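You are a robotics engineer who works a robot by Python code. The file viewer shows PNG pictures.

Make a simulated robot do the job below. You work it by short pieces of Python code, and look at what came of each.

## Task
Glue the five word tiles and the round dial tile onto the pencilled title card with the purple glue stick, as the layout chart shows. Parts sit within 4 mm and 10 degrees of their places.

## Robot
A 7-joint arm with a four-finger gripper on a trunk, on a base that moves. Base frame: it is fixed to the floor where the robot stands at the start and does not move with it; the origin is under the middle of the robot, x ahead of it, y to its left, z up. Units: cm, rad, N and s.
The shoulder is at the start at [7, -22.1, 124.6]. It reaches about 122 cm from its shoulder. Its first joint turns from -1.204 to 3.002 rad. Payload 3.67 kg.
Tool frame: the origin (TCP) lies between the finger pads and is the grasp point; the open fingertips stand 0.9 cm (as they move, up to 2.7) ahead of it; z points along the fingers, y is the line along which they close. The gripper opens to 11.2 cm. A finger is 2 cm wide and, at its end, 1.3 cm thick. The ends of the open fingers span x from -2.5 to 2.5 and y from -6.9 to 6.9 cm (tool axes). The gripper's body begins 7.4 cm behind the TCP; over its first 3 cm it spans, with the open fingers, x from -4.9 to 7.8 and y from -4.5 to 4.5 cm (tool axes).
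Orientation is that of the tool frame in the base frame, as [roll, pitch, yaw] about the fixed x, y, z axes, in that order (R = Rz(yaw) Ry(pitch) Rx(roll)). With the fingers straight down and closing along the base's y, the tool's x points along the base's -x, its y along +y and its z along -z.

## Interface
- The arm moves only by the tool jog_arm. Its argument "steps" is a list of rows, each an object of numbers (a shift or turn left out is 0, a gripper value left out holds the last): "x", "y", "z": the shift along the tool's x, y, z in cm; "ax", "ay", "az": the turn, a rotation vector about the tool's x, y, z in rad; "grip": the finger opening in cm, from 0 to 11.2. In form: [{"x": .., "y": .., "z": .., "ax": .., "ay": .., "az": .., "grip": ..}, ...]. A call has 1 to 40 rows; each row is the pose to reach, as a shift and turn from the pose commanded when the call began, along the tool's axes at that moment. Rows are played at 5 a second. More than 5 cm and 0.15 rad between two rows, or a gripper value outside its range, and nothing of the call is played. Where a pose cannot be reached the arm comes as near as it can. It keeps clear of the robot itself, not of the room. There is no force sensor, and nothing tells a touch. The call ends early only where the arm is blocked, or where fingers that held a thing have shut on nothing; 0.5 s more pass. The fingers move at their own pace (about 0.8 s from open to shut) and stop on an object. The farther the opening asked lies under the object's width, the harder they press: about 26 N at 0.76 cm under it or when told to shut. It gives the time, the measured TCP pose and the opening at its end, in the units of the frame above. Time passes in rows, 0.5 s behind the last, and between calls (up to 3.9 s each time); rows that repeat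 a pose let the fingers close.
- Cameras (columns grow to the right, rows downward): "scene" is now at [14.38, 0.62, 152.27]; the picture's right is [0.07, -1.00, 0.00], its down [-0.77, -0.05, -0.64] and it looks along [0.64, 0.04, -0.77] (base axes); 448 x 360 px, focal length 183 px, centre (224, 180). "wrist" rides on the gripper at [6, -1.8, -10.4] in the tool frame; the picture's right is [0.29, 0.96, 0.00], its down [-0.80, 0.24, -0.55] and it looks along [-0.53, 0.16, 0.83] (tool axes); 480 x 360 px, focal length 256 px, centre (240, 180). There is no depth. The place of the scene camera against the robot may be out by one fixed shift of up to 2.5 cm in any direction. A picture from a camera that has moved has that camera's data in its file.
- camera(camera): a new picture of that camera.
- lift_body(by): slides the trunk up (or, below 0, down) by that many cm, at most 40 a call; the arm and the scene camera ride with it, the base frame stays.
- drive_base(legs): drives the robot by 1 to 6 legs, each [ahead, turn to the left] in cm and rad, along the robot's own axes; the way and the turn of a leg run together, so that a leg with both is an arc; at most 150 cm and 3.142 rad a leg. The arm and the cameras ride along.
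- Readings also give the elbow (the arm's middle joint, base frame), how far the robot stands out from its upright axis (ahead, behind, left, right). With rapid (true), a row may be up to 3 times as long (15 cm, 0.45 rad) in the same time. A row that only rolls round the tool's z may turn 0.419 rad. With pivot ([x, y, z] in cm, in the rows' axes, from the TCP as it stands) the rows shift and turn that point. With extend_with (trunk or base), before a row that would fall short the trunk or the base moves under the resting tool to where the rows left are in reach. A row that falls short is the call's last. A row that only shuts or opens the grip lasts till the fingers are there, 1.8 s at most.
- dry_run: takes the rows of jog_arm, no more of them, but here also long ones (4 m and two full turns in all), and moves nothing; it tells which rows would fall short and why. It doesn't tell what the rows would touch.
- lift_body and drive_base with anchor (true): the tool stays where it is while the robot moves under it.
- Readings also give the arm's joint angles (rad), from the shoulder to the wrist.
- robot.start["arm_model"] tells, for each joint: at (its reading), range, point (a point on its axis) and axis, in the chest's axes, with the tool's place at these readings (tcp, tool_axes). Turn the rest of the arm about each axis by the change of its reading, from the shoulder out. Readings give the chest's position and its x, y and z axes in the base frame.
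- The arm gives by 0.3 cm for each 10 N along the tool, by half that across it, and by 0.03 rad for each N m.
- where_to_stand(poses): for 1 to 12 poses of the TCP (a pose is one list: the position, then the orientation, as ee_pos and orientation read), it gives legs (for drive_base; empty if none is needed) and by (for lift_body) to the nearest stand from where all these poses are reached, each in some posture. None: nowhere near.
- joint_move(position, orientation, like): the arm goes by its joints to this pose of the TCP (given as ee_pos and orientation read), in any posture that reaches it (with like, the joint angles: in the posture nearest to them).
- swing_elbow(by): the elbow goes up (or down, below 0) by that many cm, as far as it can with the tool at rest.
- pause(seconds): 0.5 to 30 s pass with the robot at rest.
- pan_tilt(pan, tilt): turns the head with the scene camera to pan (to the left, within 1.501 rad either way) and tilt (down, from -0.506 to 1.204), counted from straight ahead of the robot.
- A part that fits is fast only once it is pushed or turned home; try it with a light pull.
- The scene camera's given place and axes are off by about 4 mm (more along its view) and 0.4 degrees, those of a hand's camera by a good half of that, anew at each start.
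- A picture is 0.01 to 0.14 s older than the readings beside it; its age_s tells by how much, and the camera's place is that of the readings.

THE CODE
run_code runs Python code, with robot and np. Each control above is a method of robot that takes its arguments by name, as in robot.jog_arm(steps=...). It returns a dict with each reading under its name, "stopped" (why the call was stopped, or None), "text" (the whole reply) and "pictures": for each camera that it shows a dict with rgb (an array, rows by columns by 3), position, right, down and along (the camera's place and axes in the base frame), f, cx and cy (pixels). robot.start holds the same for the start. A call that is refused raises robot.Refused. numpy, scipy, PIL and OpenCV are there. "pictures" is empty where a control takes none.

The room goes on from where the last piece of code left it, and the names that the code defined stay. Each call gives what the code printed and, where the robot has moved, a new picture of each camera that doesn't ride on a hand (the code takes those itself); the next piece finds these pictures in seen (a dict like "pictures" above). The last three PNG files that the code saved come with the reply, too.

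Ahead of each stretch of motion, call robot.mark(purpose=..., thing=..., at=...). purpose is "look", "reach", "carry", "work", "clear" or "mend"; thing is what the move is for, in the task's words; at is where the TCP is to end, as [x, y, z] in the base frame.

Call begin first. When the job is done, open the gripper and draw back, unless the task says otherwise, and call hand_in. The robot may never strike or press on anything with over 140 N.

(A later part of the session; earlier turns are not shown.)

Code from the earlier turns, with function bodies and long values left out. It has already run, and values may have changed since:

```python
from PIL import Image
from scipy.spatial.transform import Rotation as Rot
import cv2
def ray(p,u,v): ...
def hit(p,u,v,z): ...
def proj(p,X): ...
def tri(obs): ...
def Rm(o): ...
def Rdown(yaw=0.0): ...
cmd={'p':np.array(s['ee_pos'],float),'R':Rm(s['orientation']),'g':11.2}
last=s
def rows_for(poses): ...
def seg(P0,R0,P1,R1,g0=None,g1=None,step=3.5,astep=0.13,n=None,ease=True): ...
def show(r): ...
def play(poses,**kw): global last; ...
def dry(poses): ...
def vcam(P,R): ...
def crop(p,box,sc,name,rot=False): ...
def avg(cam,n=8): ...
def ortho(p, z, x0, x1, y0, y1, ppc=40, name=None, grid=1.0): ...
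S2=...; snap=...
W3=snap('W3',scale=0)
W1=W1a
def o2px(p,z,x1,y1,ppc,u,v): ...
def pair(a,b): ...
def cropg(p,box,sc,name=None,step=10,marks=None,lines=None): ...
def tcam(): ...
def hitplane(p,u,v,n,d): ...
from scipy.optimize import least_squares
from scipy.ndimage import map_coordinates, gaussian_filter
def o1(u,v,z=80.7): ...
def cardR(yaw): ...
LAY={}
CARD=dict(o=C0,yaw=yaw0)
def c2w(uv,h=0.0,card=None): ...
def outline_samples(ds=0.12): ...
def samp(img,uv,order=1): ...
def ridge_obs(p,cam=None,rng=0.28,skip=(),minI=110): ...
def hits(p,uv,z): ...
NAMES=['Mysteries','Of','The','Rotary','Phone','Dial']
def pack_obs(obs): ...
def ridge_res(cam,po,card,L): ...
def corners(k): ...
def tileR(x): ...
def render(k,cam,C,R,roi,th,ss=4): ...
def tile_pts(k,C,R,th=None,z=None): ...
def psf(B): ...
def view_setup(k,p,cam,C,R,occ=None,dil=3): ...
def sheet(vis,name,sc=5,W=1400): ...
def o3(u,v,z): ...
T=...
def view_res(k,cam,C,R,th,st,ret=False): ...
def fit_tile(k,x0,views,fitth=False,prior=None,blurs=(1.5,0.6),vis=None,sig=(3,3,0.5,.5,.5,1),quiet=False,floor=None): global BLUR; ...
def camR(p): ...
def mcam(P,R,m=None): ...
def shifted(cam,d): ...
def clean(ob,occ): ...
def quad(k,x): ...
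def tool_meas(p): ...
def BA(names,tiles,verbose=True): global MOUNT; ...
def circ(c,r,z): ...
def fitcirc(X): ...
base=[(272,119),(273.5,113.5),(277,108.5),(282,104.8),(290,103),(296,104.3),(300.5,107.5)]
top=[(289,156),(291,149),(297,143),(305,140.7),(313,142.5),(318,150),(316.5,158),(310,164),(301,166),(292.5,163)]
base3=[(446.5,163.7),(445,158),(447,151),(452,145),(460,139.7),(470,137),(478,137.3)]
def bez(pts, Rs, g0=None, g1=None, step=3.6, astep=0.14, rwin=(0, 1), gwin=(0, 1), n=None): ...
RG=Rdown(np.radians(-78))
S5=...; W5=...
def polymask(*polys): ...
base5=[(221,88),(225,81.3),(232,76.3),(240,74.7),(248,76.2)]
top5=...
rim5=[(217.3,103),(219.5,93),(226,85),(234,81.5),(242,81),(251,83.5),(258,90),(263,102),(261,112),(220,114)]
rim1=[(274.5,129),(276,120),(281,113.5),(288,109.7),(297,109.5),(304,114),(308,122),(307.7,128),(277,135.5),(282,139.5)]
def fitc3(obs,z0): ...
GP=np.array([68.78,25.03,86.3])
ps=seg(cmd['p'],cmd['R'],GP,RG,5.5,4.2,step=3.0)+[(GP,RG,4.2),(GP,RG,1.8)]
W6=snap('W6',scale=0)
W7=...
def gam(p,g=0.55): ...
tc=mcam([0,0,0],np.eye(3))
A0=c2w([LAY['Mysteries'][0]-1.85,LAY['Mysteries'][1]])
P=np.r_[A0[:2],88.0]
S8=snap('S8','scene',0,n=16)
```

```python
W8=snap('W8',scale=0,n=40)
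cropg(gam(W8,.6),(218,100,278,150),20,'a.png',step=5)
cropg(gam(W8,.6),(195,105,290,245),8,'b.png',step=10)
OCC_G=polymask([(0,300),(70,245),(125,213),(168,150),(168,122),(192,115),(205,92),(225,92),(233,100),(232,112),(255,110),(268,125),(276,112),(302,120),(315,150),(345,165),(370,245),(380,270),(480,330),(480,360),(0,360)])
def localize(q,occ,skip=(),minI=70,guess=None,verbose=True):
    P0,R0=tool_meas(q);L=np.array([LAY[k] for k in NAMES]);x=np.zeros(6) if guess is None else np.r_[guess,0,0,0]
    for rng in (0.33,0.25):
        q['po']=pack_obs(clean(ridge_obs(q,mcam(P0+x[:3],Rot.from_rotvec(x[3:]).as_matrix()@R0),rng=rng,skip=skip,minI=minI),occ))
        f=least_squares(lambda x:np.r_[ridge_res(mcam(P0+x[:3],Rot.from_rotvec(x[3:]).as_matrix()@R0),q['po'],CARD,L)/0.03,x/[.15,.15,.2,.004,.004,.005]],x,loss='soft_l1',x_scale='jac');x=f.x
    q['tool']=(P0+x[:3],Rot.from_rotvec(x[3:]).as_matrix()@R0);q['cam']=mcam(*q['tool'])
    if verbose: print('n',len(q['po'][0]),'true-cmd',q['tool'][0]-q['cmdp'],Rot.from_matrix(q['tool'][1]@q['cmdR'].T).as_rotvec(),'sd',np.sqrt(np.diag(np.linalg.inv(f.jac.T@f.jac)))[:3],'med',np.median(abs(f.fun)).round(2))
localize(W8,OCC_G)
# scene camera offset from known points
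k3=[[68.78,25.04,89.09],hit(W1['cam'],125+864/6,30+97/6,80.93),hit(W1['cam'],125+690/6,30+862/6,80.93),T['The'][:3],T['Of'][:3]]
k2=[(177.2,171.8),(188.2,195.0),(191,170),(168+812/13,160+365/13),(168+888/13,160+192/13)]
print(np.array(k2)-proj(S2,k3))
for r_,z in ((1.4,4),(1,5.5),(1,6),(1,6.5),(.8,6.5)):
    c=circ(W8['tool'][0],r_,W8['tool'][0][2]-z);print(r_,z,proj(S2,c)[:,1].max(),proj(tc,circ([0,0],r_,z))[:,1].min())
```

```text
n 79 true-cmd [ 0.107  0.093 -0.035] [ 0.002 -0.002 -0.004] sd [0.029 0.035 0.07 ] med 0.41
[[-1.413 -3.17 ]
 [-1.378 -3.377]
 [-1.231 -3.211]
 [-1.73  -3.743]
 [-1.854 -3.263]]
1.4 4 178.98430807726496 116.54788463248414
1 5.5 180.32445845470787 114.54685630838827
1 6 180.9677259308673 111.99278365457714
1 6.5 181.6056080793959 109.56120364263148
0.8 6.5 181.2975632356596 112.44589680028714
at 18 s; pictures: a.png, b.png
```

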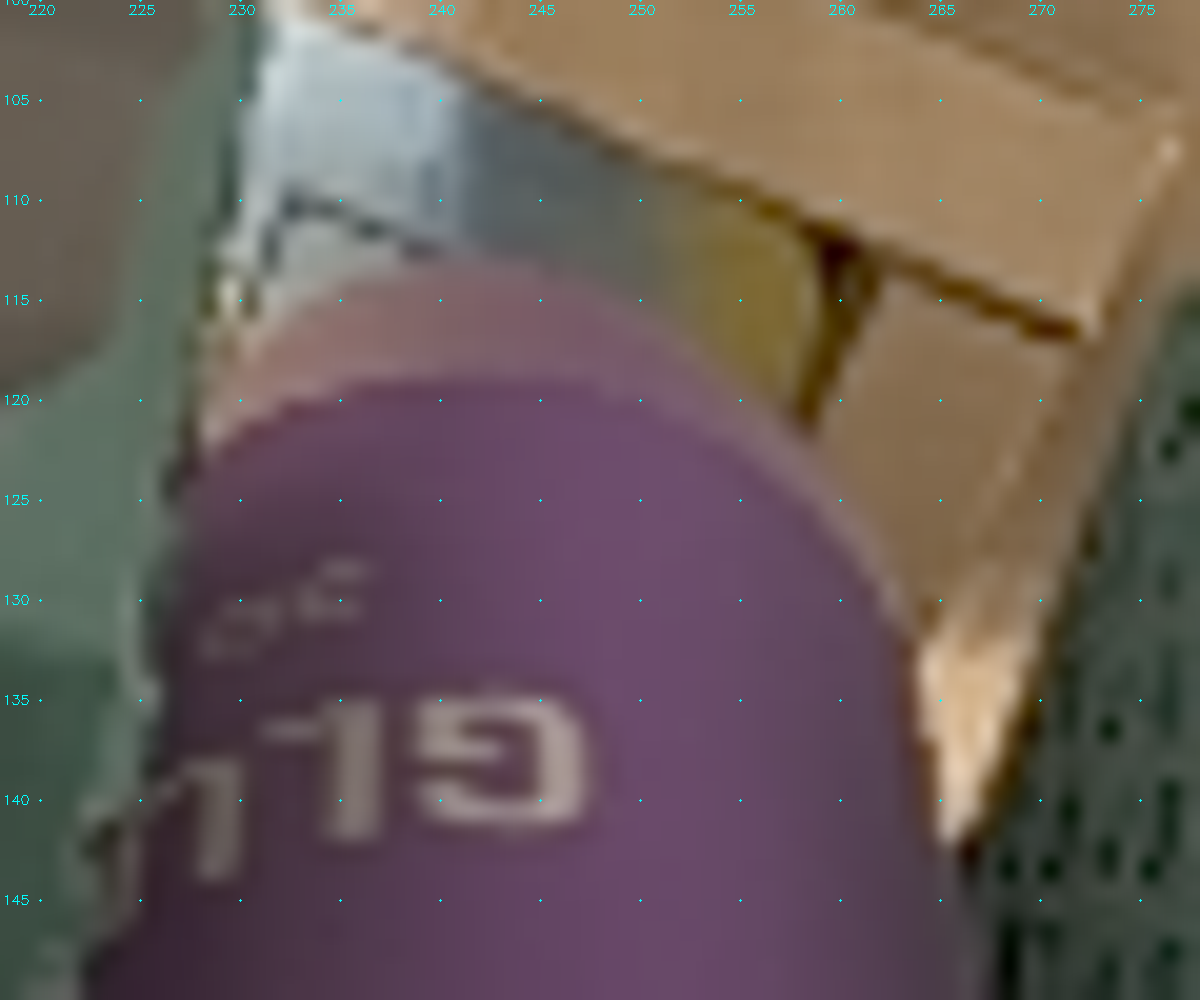

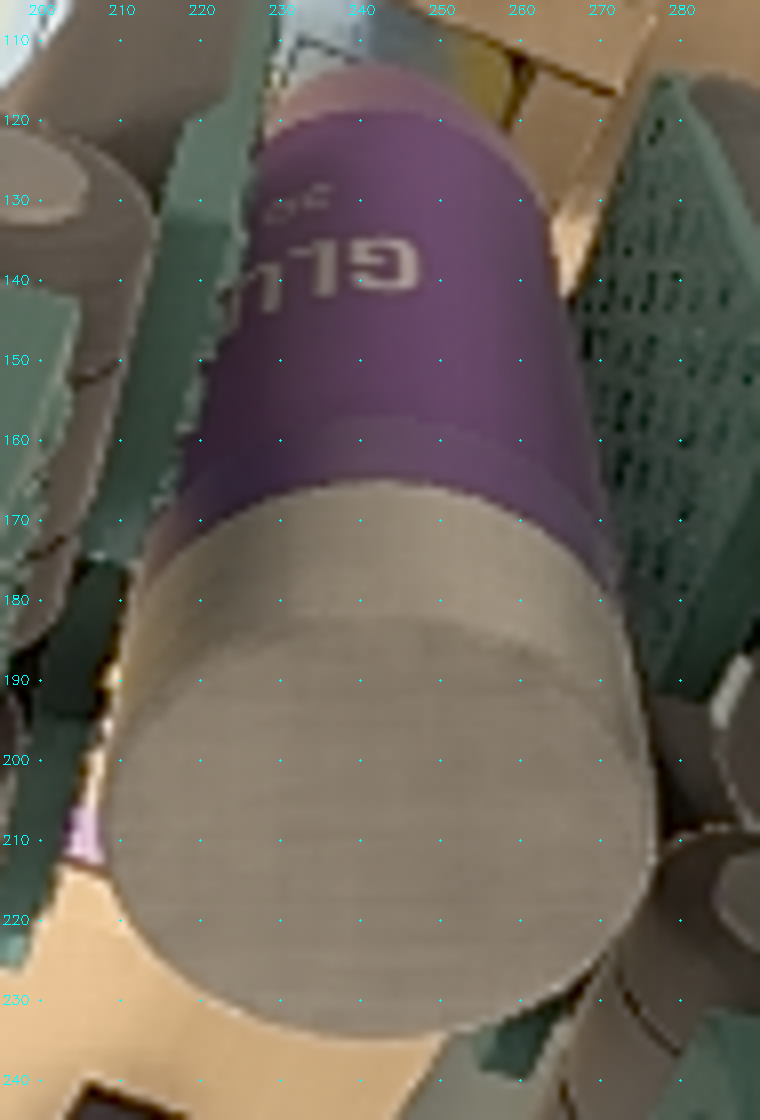

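```python
rim7=[(222,95),(226,91.8),(232,89),(240,87.7),(248,88.8),(255,92.5),(261,98),(265,106),(266,114),(264.5,122)]
base7=[(219,93.5),(222,88.5),(228,83.8),(236,81),(244,81)]
P7,R7=tool_meas(W7)
f=least_squares(lambda x:np.r_[np.hypot(*(hits(mcam(P7+x,R7),rim7,81.88)[:,:2]-[68.796,25.09]).T)-1.985,np.hypot(*(hits(mcam(P7+x,R7),base7,79.5)[:,:2]-[68.796,25.09]).T)-1.985,x*.2],np.zeros(3));print(f.x,f.fun.std(),P7+f.x-W7['cmdp'])
c7=mcam(P7+f.x,R7)
bore=[(231,104),(233.5,101.3),(238,99.8),(243,99.7),(248,101.2),(252,104.5),(255,109),(256,113.5),(255.3,117.5)]
for z in (81,81.3,81.6,81.9): print(z,fitcirc(hits(c7,bore,z)))
q=dict(W7);q['rgb']=np.clip((W7['rgbf']-35)*4,0,255).astype(np.uint8)
a=cropg(q,(225,92,262,125),18,step=5);b=cropg(q,(225,92,262,125),18,step=5,lines=[proj(c7,circ([68.796,25.09],1.1,z)) for z in (79.6,80.1,80.6)])
Image.fromarray(np.concatenate([a,b],1)).save('a.png')
knob=[(207.8,206),(210,216),(217,226),(228,232.5),(242,235),(256,232.5),(268,226),(275,216.5),(277,208),(273,197),(262,187),(243,182),(226,185.5),(213,194.5)]
for z in (-2.6,-2.8,-3): print(z,fitcirc(hits(tc,knob,z)))
lab=[(228.5,123),(232,120.7),(237,119.2),(243,118.7),(249,119.7),(254,122),(258,125.3),(262,130.5)]
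for z in (3.4,3.6,3.8): print(z,fitcirc(hits(tc,lab,z)))
tipo=[(229,119.5),(231,116.7),(235,114.2),(241,112.8),(246,113.4),(250,115.3),(253,118)]
for z in (5.4,5.8,6.2,6.5): print(z,fitcirc(hits(tc,tipo,z)))
cropg(gam(W6,.45),(218,90,278,140),20,'b.png',step=5)
```

```text
[ 0.078  0.125 -0.042] 0.012821800583364878 [ 0.025  0.137 -0.083]
81 [69.008 24.875  1.177]
81.3 [68.957 24.966  1.16 ]
81.6 [68.905 25.057  1.142]
81.9 [68.854 25.147  1.124]
-2.6 [-0.184  0.098  1.395]
-2.8 [-0.023  0.047  1.361]
-3 [ 0.139 -0.003  1.326]
3.4 [ 0.185 -0.003  1.311]
3.6 [0.097 0.024 1.329]
3.8 [0.01  0.052 1.348]
5.4 [ 0.185 -0.019  0.97 ]
5.8 [0.032 0.029 0.995]
6.2 [-0.121  0.077  1.019]
6.5 [-0.235  0.113  1.037]
at 18 s; pictures: a.png, b.png
```

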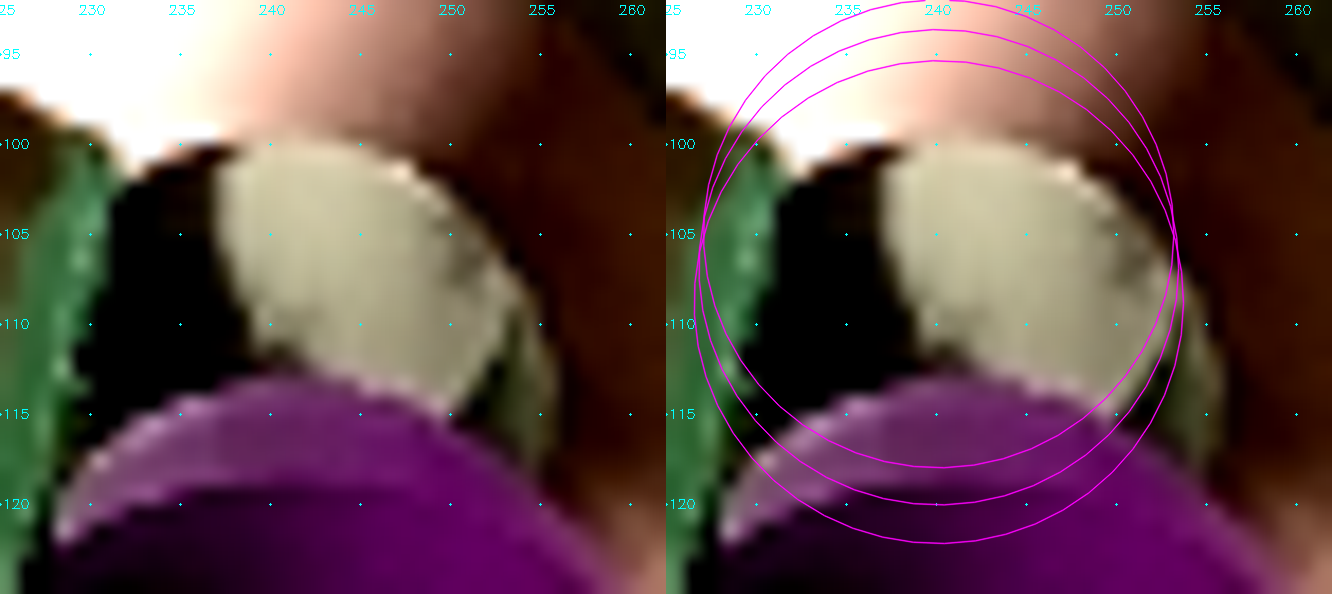

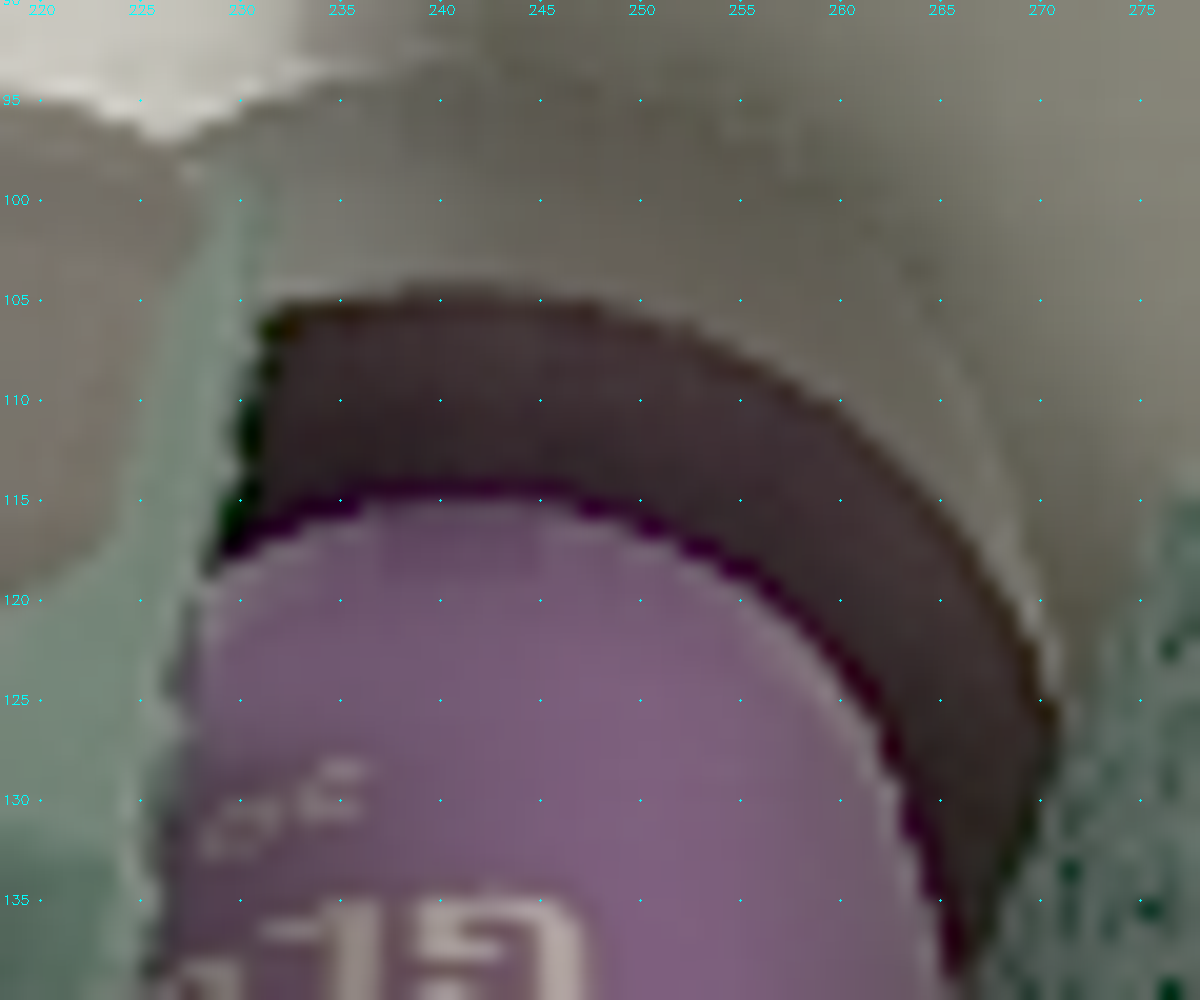

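```python
GOFF=np.array([-0.08,-0.08,0])
def gp(u,v,z): a=c2w([u,v]);return np.r_[a[:2],z]+GOFF
cu,cv=LAY['Mysteries'][:2]
robot.mark(purpose='work',thing='rub glue in the Mysteries outline',at=gp(cu+1.7,cv,86.6).tolist())
play([(gp(cu-1.75,cv,z),RG,None) for z in (87.4,86.95,86.68)])
W9=snap('W9',scale=2.8,n=16);S9=snap('S9','scene',0)
localize(W9,OCC_G)
cropg(gam(W9,.6),(218,100,278,150),20,'a.png',step=5)
```

```text
t 19.0 pos [72.58, 17.09, 87.31] ori [3.138, 0.001, 1.78] grip 2.55 stopped None
 joints [1.908, -0.047, 0.792, 1.51, -1.063, -0.86, 2.587] elbow [56.96, -16.87, 139.36] chest [-0.04, -0.06, 124.69]
 meas-cmd [0.153 0.067 0.63 ] [-0.    -0.004 -0.   ]
n 77 true-cmd [0.168 0.062 0.404] [ 0.001 -0.001 -0.003] sd [0.026 0.032 0.066] med 0.43
at 19 s; pictures: scene, W9.png, a.png
```

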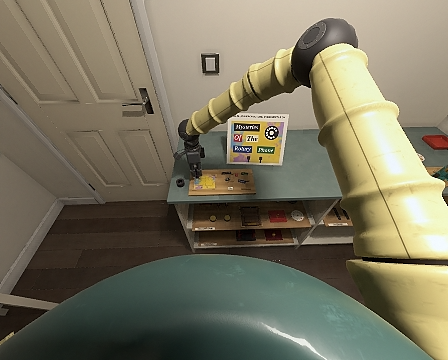

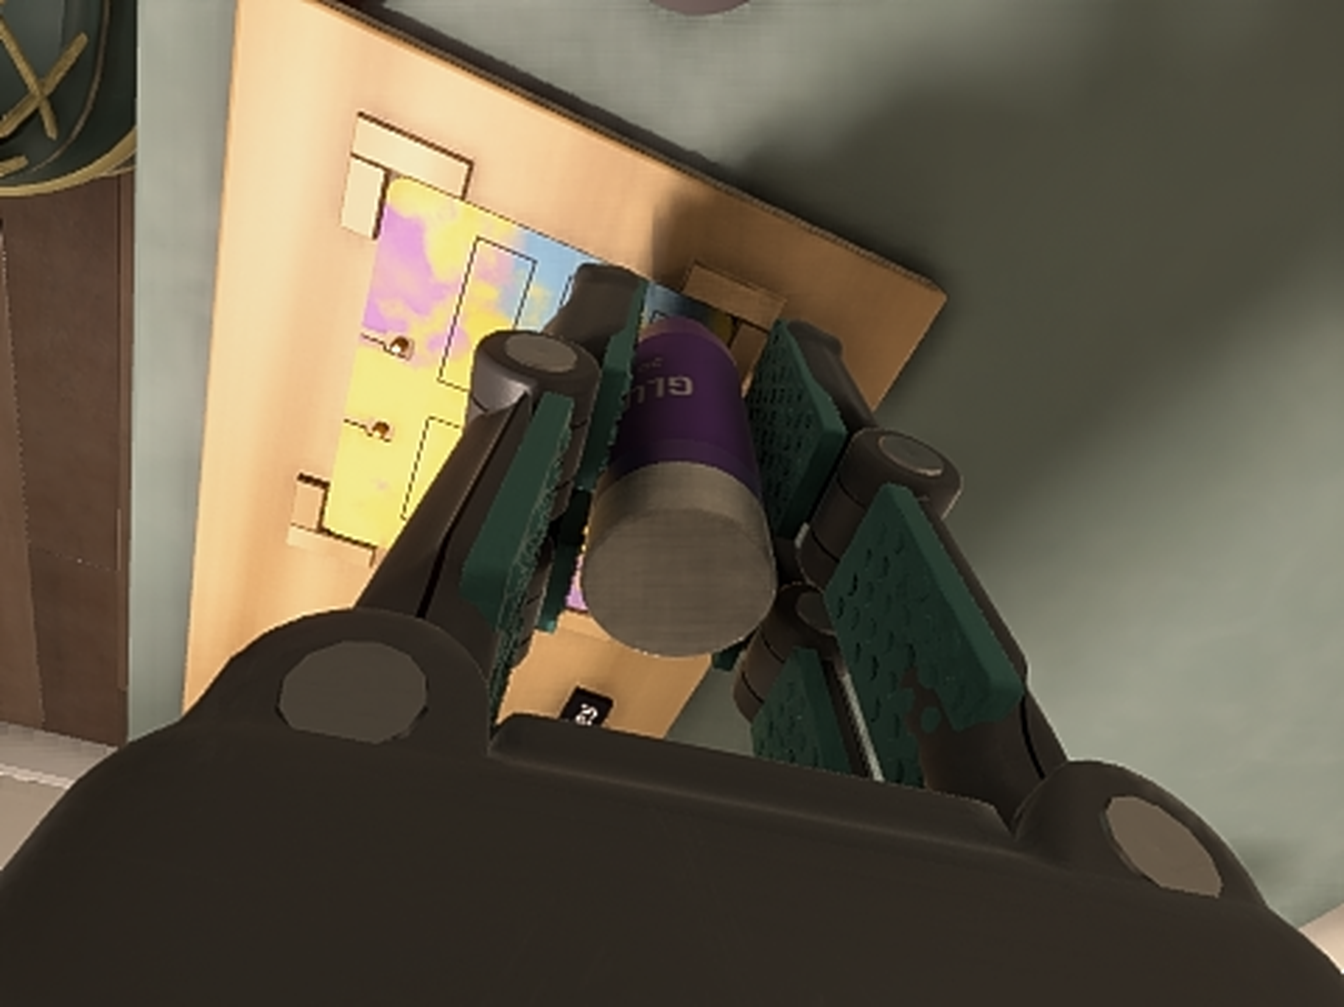

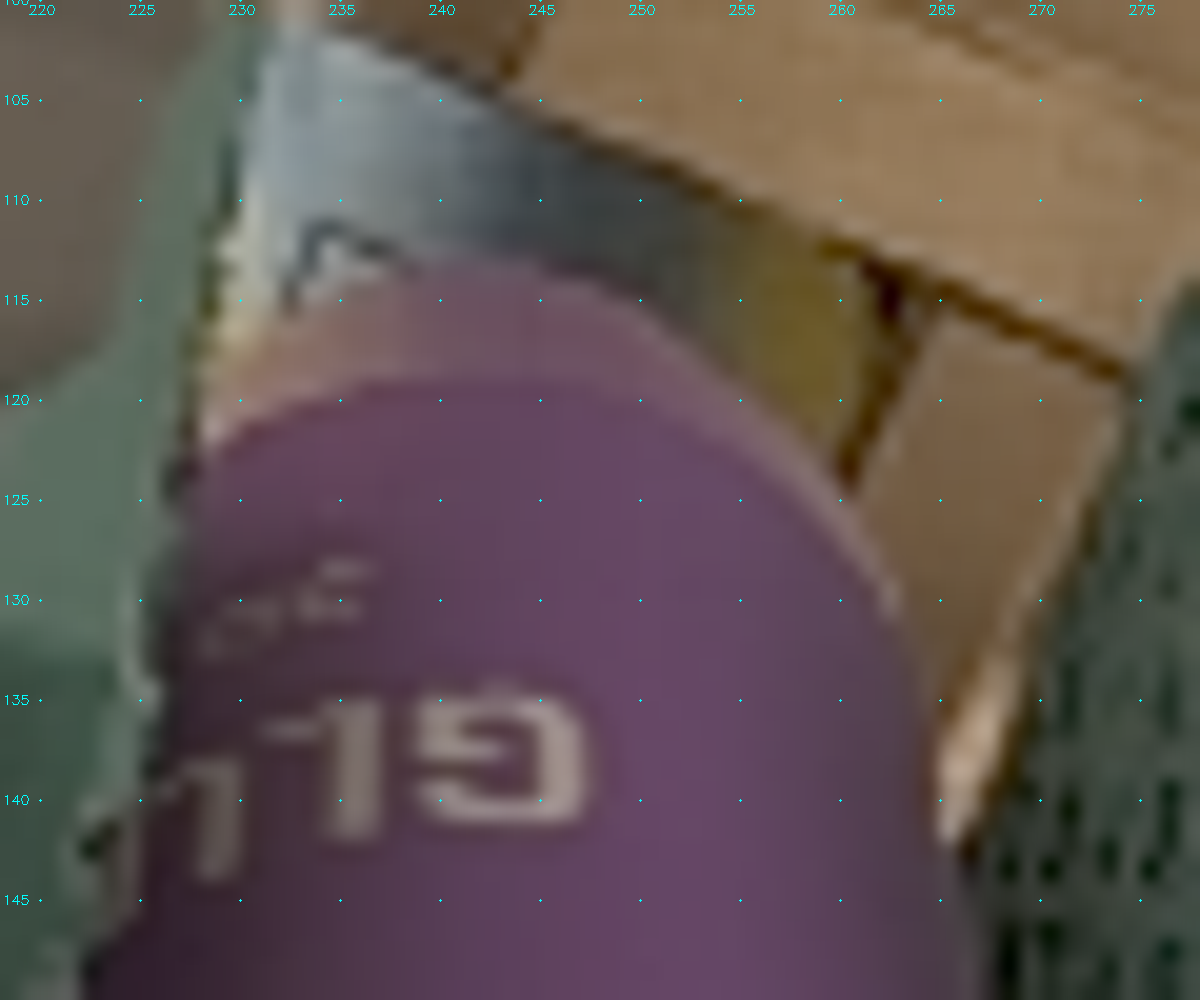

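```python
print(last['text'])
print(W8['position'],W9['position'],robot.camera(camera='wrist')['pictures']['wrist']['position'],W9['sd'],W8['sd'])
# relative height W8->W9 from image alignment on the board
def rel(qa,qb,occ,z=80.97,box=((63,70),(8,20))):
    xs,ys=np.meshgrid(np.arange(*box[0],.06),np.arange(*box[1],.06));X=np.c_[xs.ravel(),ys.ravel(),np.full(xs.size,z)]
    def hp(q): g=np.log(q['rgbf'][...,1]+10);return gaussian_filter(g,.8)-gaussian_filter(g,3)
    A,B=hp(qa),hp(qb);o=cv2.dilate(occ.astype(np.uint8),np.ones((15,15),np.uint8)).astype(float)
    ua,ub=proj(qa['cam'],X),proj(qb['cam'],X);m=(samp(o,ua)<.1)&(samp(o,ub)<.1)&(ua.min(1)>3)&(ub.min(1)>3);X=X[m];a=samp(A,ua[m])
    P,R=qb['tool'][0],qa['tool'][1]
    f=least_squares(lambda x:samp(B,proj(mcam(P+x,R),X))-a,np.zeros(3)+1e-3,diff_step=None,loss='soft_l1',f_scale=.03);return P+f.x-qa['tool'][0]
print(rel(W8,W9,OCC_G,box=((61.5,70),(8,21))),W9['cmdp']-W8['cmdp'])
```

```text
time: 19.0
ee_pos: [72.58, 17.09, 87.31]
orientation: [3.138, 0.001, 1.78]
grip_width: 2.55
joint angles: [1.908, -0.047, 0.792, 1.51, -1.063, -0.86, 2.587]
elbow: [56.96, -16.87, 139.36]
joints allow a turn about the tool's z of: [0.698, -5.585]
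trunk travel left (down, up): [-69.4, 14.6]
robot x, y, heading: [-0.08, -0.06, 0.003]
stands out: [78.4, 28.0, 30.0, 30.0]
chest position: [-0.04, -0.06, 124.69]
chest axes: [[1.0, -0.0001, 0.0007], [0.0001, 1.0, 0.0004], [-0.0007, -0.0004, 1.0]]
head pan, tilt: [0.065, 0.874]
[69.63 22.68 98.3 ] [69.54 22.53 97.53] [69.54 22.53 97.53] 4.9241178790569995 4.251357922409779
[-0.011 -0.21  -0.885] [-0.073 -0.18  -1.32 ]
at 19 s; pictures: none, as the robot has not moved
```

```python
ZG=86.86
ps=[(gp(u,cv,ZG),RG,None) for u in np.linspace(cu-1.75,cu+1.85,8)[1:]]
play(ps)
W10=snap('W10',scale=2.8,n=16);W10['contact']=True;S10=snap('S10','scene',0)
localize(W10,OCC_G)
cropg(gam(W10,.7),(190,30,310,140),10,'a.png',step=10)
```

```text
t 20.7 pos [72.53, 13.53, 87.29] ori [3.137, -0.006, 1.781] grip 2.55 stopped None
 joints [1.923, 0.007, 0.771, 1.564, -1.082, -0.831, 2.578] elbow [56.57, -19.96, 140.21] chest [-0.0, -0.03, 124.71]
 meas-cmd [-0.166  0.097  0.43 ] [ 0.007 -0.003  0.001]
n 200 true-cmd [0.048 0.284 0.305] [ 0.012 -0.008 -0.004] sd [0.041 0.026 0.027] med 0.4
at 21 s; pictures: scene, W10.png, a.png
```

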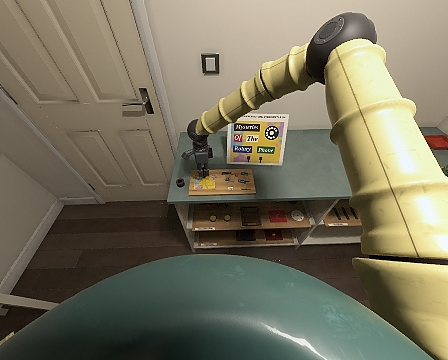

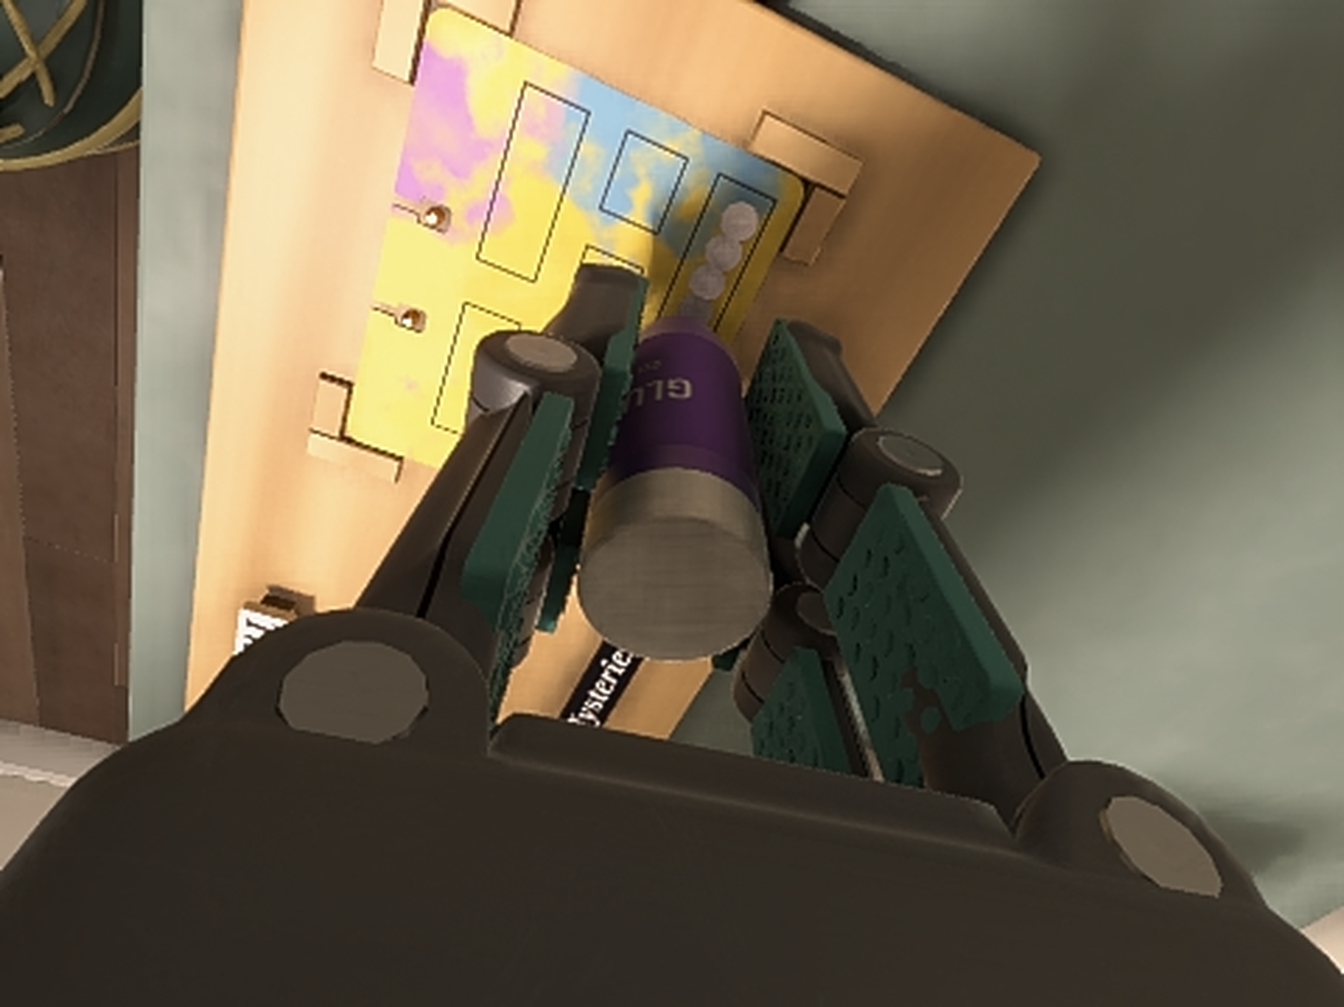

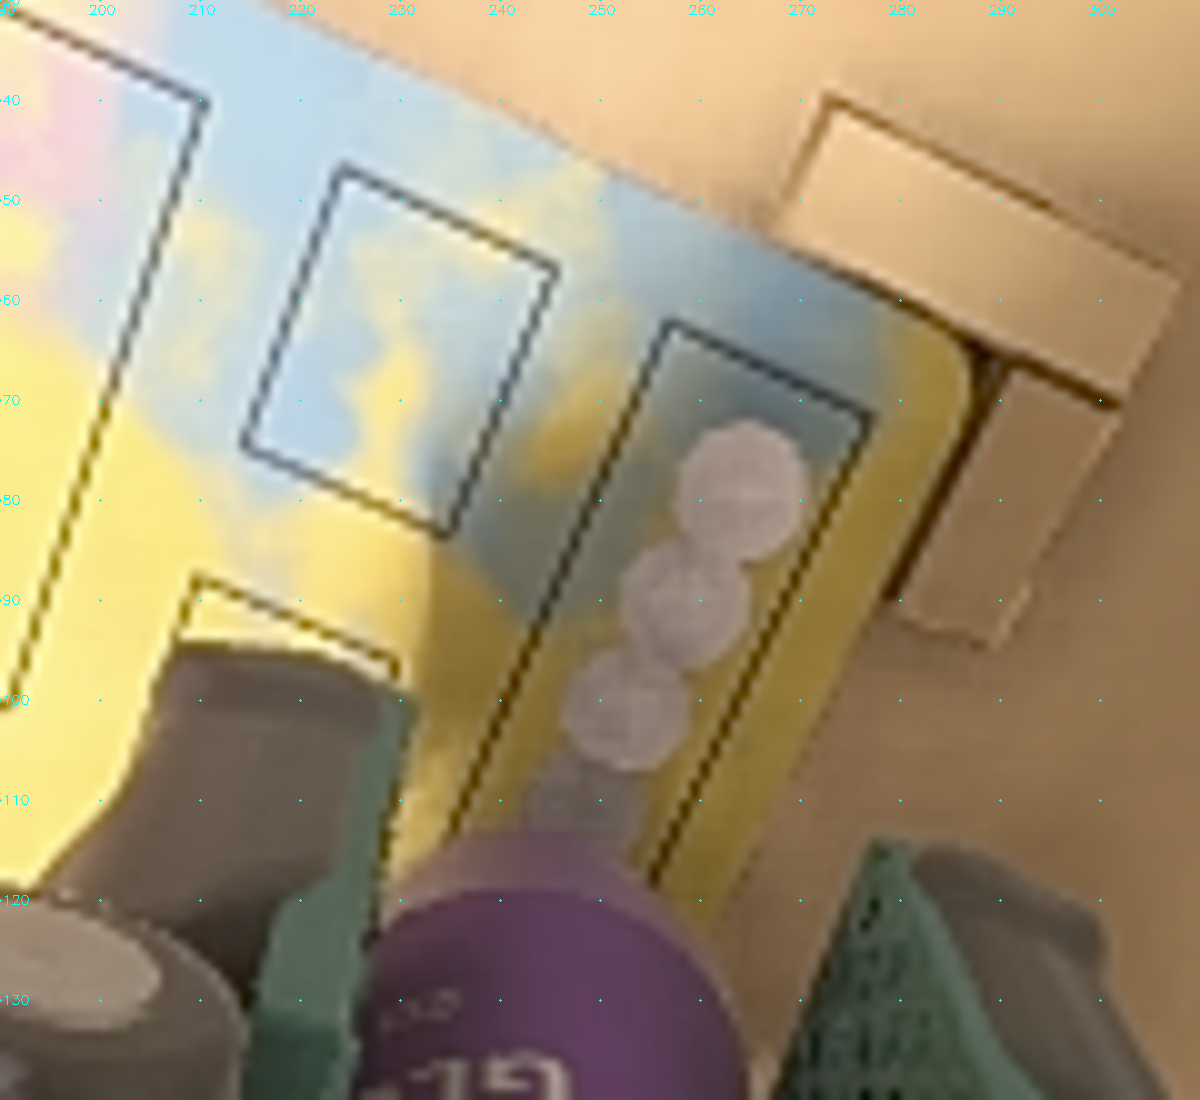

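```python
def w2c(X): return (np.asarray(X)-CARD['o'])@cardR(CARD['yaw'])
print(w2c(hits(W10['cam'],[(264.3,79),(258.3,90.3),(252.7,100.7)],CARD['o'][2]))[:,:2]-LAY['Mysteries'][:2])
GOFF=np.array([-0.11,-0.08,0]);ZG=86.96;LAG=0.14
def rub(k,pts,start=None,step=0.75,down=True,up=True):
    c=LAY[k][:2];pts=[np.array(a,float) for a in pts];out=[]
    if down: out+=[(gp(*(c+pts[0]),87.65),RG,None),(gp(*(c+pts[0]),ZG),RG,None)]
    for a,b in zip(pts[:-1],pts[1:]):
        L=np.linalg.norm(b-a);d=(b-a)/L;n=max(1,int(np.ceil(L/step)))
        out+=[(gp(*(c+a+d*(L*i/n+LAG)),ZG),RG,None) for i in range(1,n+1)]
    if up: out+=[(gp(*(c+pts[-1]),87.75),RG,None)]
    return out
def loop(k,sx,sy,m=0.42,lane=0.33):
    a=LAY[k][2]/2-m;return [(sx*a,sy*lane),(-sx*a,sy*lane),(-sx*a,-sy*lane),(sx*a,-sy*lane)]
robot.mark(purpose='work',thing='rub glue in the Mysteries, Of and The outlines',at=gp(*LAY['The'][:2],ZG).tolist())
ps=rub('Mysteries',[(1.6,0),(2.0,-0.05),(1.95,-0.36),(-2.0,-0.36)],down=False)
ps+=rub('Of',loop('Of',1,1),step=0.5)+rub('The',loop('The',1,-1),step=0.55)
dial=[(0.88*np.cos(a),0.88*np.sin(a)) for a in np.radians(np.arange(200,200+331,41))]+[(0,0)]
ps2=rub('Dial',dial,step=0.7)
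print(len(ps),len(ps2))
play(ps+ps2[:1])
W11=snap('W11',scale=2.8,n=12);S11=snap('S11','scene',0)
localize(W11,OCC_G)
```

```text
[[-1.791  0.126]
 [-1.022  0.089]
 [-0.28   0.048]]
29 13
t 27.6 pos [71.75, 11.06, 87.48] ori [3.141, -0.001, 1.781] grip 2.55 stopped None
 joints [1.948, 0.045, 0.759, 1.621, -1.1, -0.822, 2.588] elbow [56.12, -21.85, 141.04] chest [0.04, -0.07, 124.41]
 meas-cmd [ 0.016 -0.014 -0.17 ] [ 0.001 -0.     0.001]
n 241 true-cmd [ 0.112 -0.146 -0.286] [ 0.024 -0.    -0.004] sd [0.024 0.069 0.044] med 0.37
at 28 s; pictures: scene, W11.png
```

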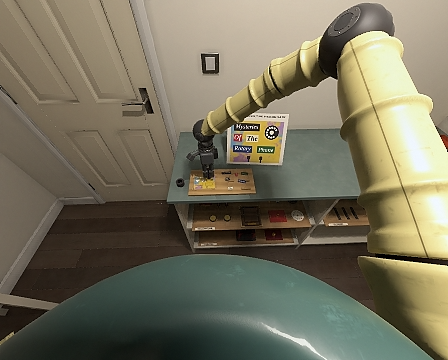

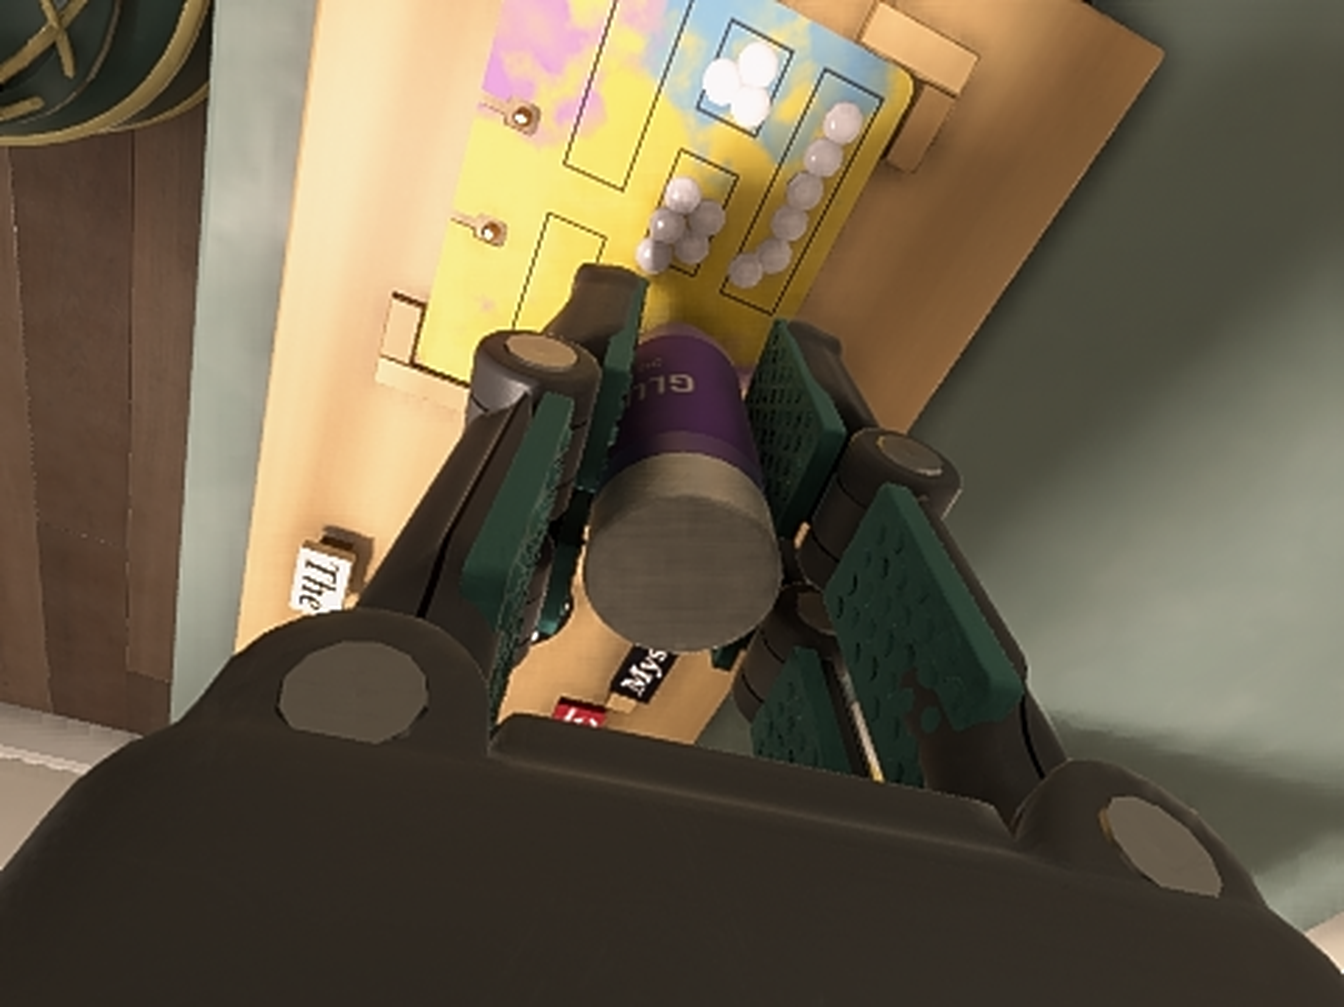

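```python
cg=mcam(*tool_meas(W11))
for k,uv in (('The',[(654,255),(667,226),(682,194),(707,217),(691,247)]),('Of',[(722,82),(757,64),(750,106)]),('Mysteries',[(842,123),(745,270)])):
    print(k,(w2c(hits(cg,np.array(uv)/2.8,CARD['o'][2]))[:,:2]-LAY[k][:2]).round(2).tolist())
GOFF=np.array([-0.08,0.0,0]);ZG=86.98;LAG=0.12
dial=[(0.78*np.cos(a),0.78*np.sin(a)) for a in np.radians(np.arange(200,200+331,41))]+[(0,0)]
robot.mark(purpose='work',thing='rub glue in the dial, Phone and Rotary outlines',at=gp(*LAY['Rotary'][:2],ZG).tolist())
ps=rub('Dial',dial,step=0.7)[1:]+rub('Phone',loop('Phone',1,1,.5,.31),step=0.7)
ps+=[(gp(1.0,-1.5,87.9),RG,None)]+rub('Rotary',loop('Rotary',1,1,.5,.31),step=0.72)
print(len(ps))
play(ps)
robot.mark(purpose='carry',thing='purple glue stick back to its holder',at=GP.tolist())
PH=GP+[0,0,2.5]
play(bez([cmd['p'],cmd['p']+[0,1.5,2.6],PH+[0,-2,2.0],PH],[RG,RG],step=3.0))
W12=snap('W12',scale=0,n=24);S12=snap('S12','scene',0)
c12=mcam(*tool_meas(W12))
cropg(gam(W12,.55),(205,75,285,145),15,'a.png',step=5,lines=[proj(c12,circ([68.796,25.09],r_,z)) for r_,z in ((1.985,81.88),(1.13,81.88))])
cropg(gam(W12,.6),(195,105,290,265),7,'b.png',step=10,marks=knob+tipo)
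crop(S12,(168,160,264,202),13,'c.png')
```

```text
The [[1.15, -0.46], [0.43, -0.45], [-0.33, -0.42], [-0.12, 0.3], [0.63, 0.25]]
Of [[0.22, -0.51], [-0.36, -0.0], [0.37, 0.22]]
Mysteries [[-1.77, -0.01], [1.83, -0.46]]
37
t 36.1 pos [67.88, 14.25, 87.78] ori [3.141, 0.001, 1.781] grip 2.55 stopped None
 joints [1.974, -0.009, 0.766, 1.677, -1.108, -0.792, 2.683] elbow [55.81, -19.13, 142.18] chest [0.11, 0.01, 124.55]
 meas-cmd [-0.09   0.124  0.03 ] [-0.001 -0.001  0.001]
t 37.6 pos [68.7, 25.25, 88.79] ori [3.141, 0.001, 1.781] grip 2.55 stopped None
 joints [1.918, -0.161, 0.846, 1.477, -1.037, -0.89, 2.674] elbow [55.68, -10.9, 139.56] chest [0.04, -0.01, 124.68]
 meas-cmd [-0.08  0.22 -0.01] [-0.001 -0.001  0.001]
at 38 s; pictures: scene, a.png, b.png, c.png
```

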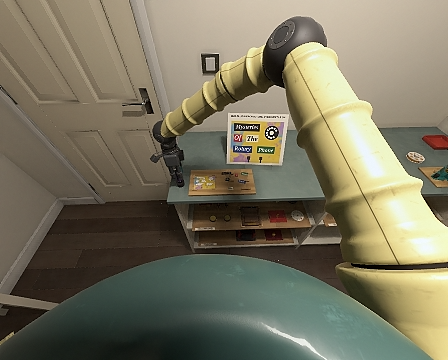

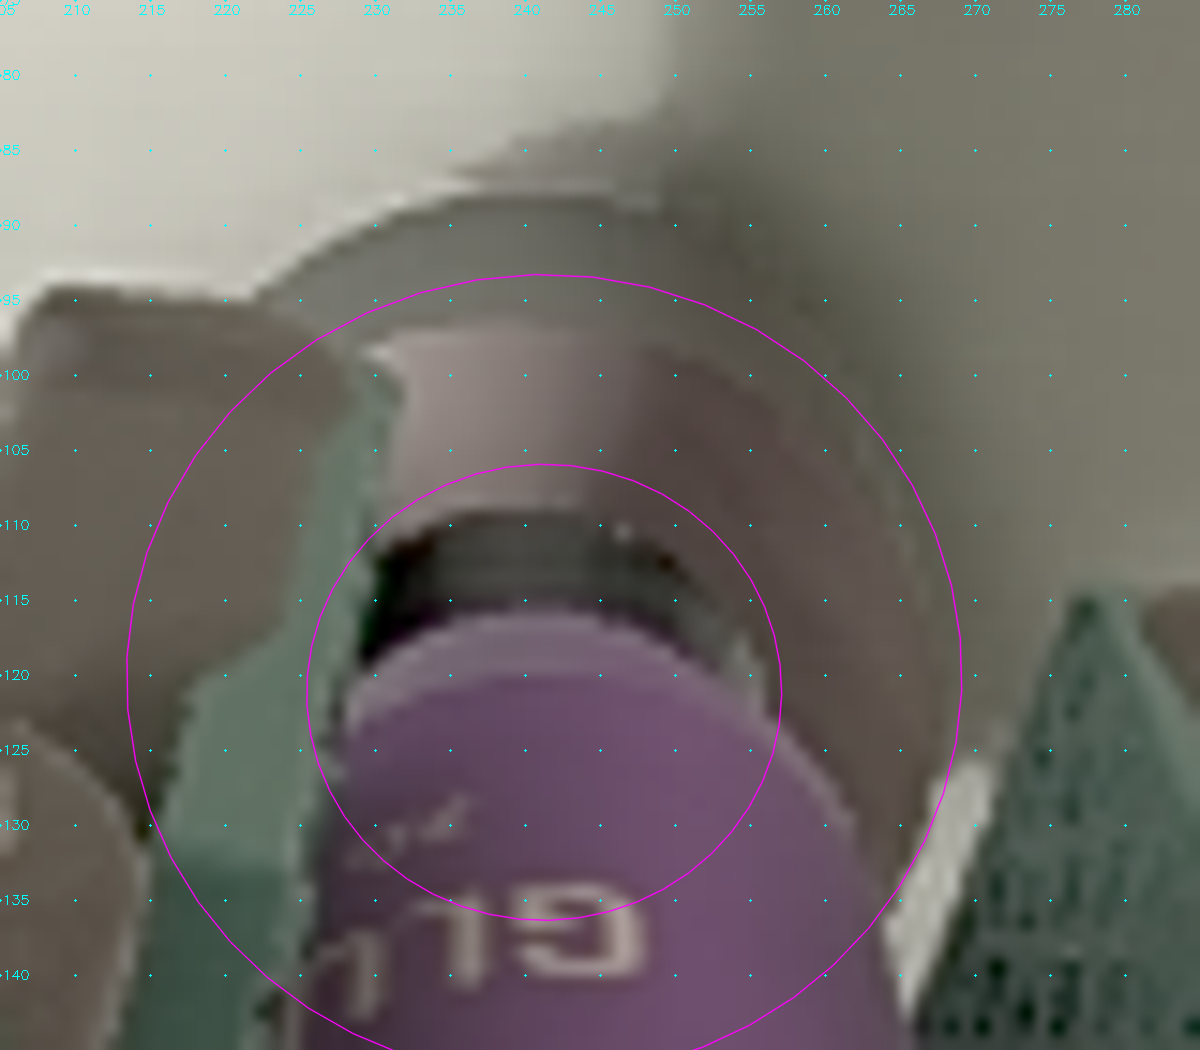

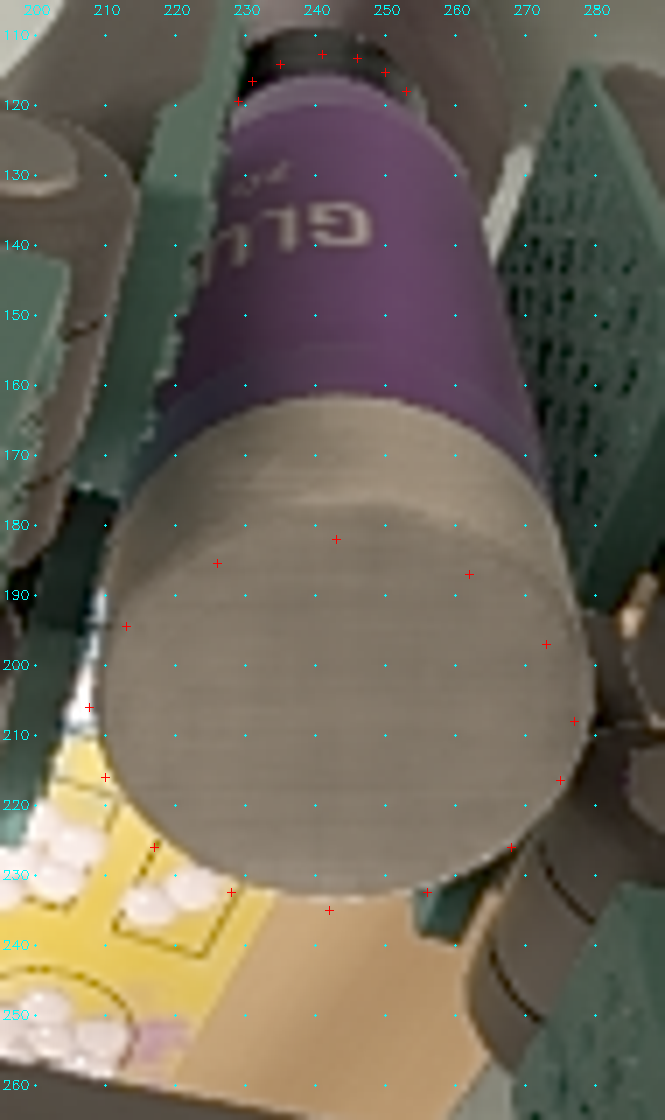

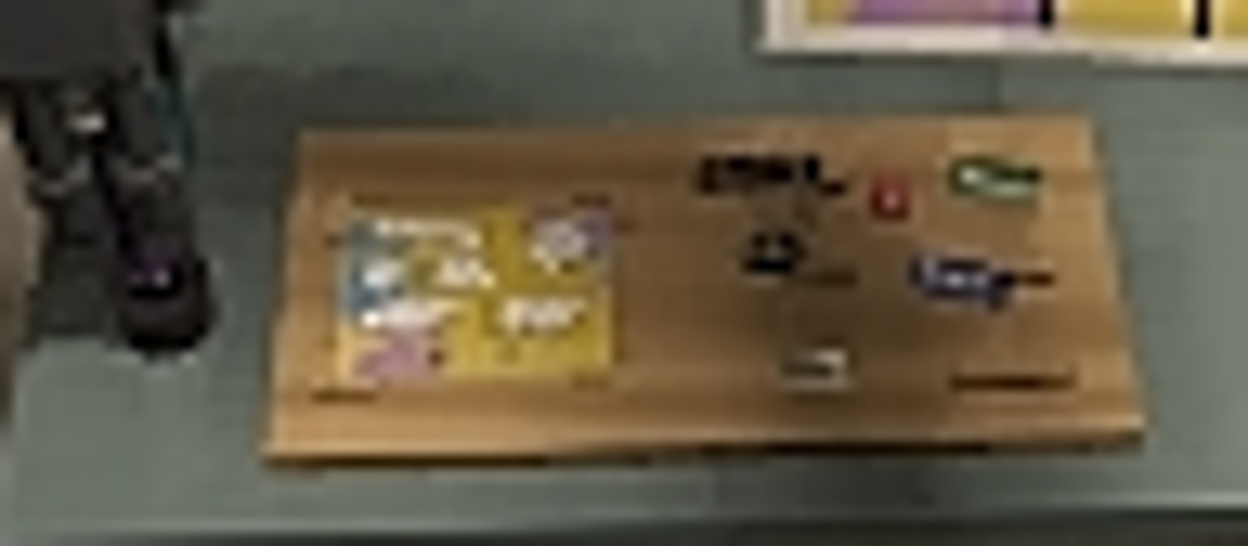

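```python
tc=mcam([0,0,0],np.eye(3))
rim12=[(229,98.5),(234,97),(240,96.6),(247,97.7),(254,100.8),(260,105.8),(265,113),(267.3,122),(266.8,129),(265,135)]
bore12=[(230.5,112.3),(234,110),(240,108.7),(246,109.8),(250.5,112.3),(254,116.5),(256,122)]
for z in (6.7,6.9,7.1): print(z,fitcirc(hits(tc,rim12,z)),fitcirc(hits(tc,bore12,z)))
tip12=[(228.5,121),(231,118.7),(235,116.6),(241,115.7),(246,116.6),(250,118.4),(253,120.6)]
for z in (5.6,5.8,6.0): print(z,fitcirc(hits(tc,tip12,z)))
knob12=[(208.7,203),(211,214),(218,224),(229,230.6),(243,233),(257,231),(269,224.8),(277,214.5),(279.8,204),(276,193),(264,181.5),(245,176.8),(227,180),(213,190)]
for z in (-2.8,-2.9,-3.0,-3.1): print(z,fitcirc(hits(tc,knob12,z)))
lab12=[(228.3,124.5),(232,122),(237,120.3),(242,119.8),(248,120.8),(253,123),(257,126),(261,131)]
for z in (3.5,3.7): print(z,fitcirc(hits(tc,lab12,z)))
a=cropg(gam(W12,.55),(220,103,270,140),14,step=5,marks=tip12+lab12+bore12);b=cropg(gam(W7,.55),(220,103,270,140),14,step=5,marks=tipo+lab)
Image.fromarray(np.concatenate([a,b],1)).save('a.png')
```

```text
6.7 [-0.246 -0.073  2.023] [-0.122  0.002  1.106]
6.9 [-0.322 -0.051  2.046] [-0.196  0.025  1.119]
7.1 [-0.397 -0.03   2.07 ] [-0.27   0.047  1.132]
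5.6 [-0.223  0.059  1.117]
5.8 [-0.303  0.084  1.131]
6.0 [-0.384  0.108  1.145]
-2.8 [0.162 0.056 1.41 ]
-2.9 [0.241 0.031 1.392]
-3.0 [0.319 0.005 1.374]
-3.1 [ 0.398 -0.02   1.356]
3.5 [0.115 0.009 1.272]
3.7 [0.027 0.036 1.29 ]
at 38 s; pictures: a.png
```

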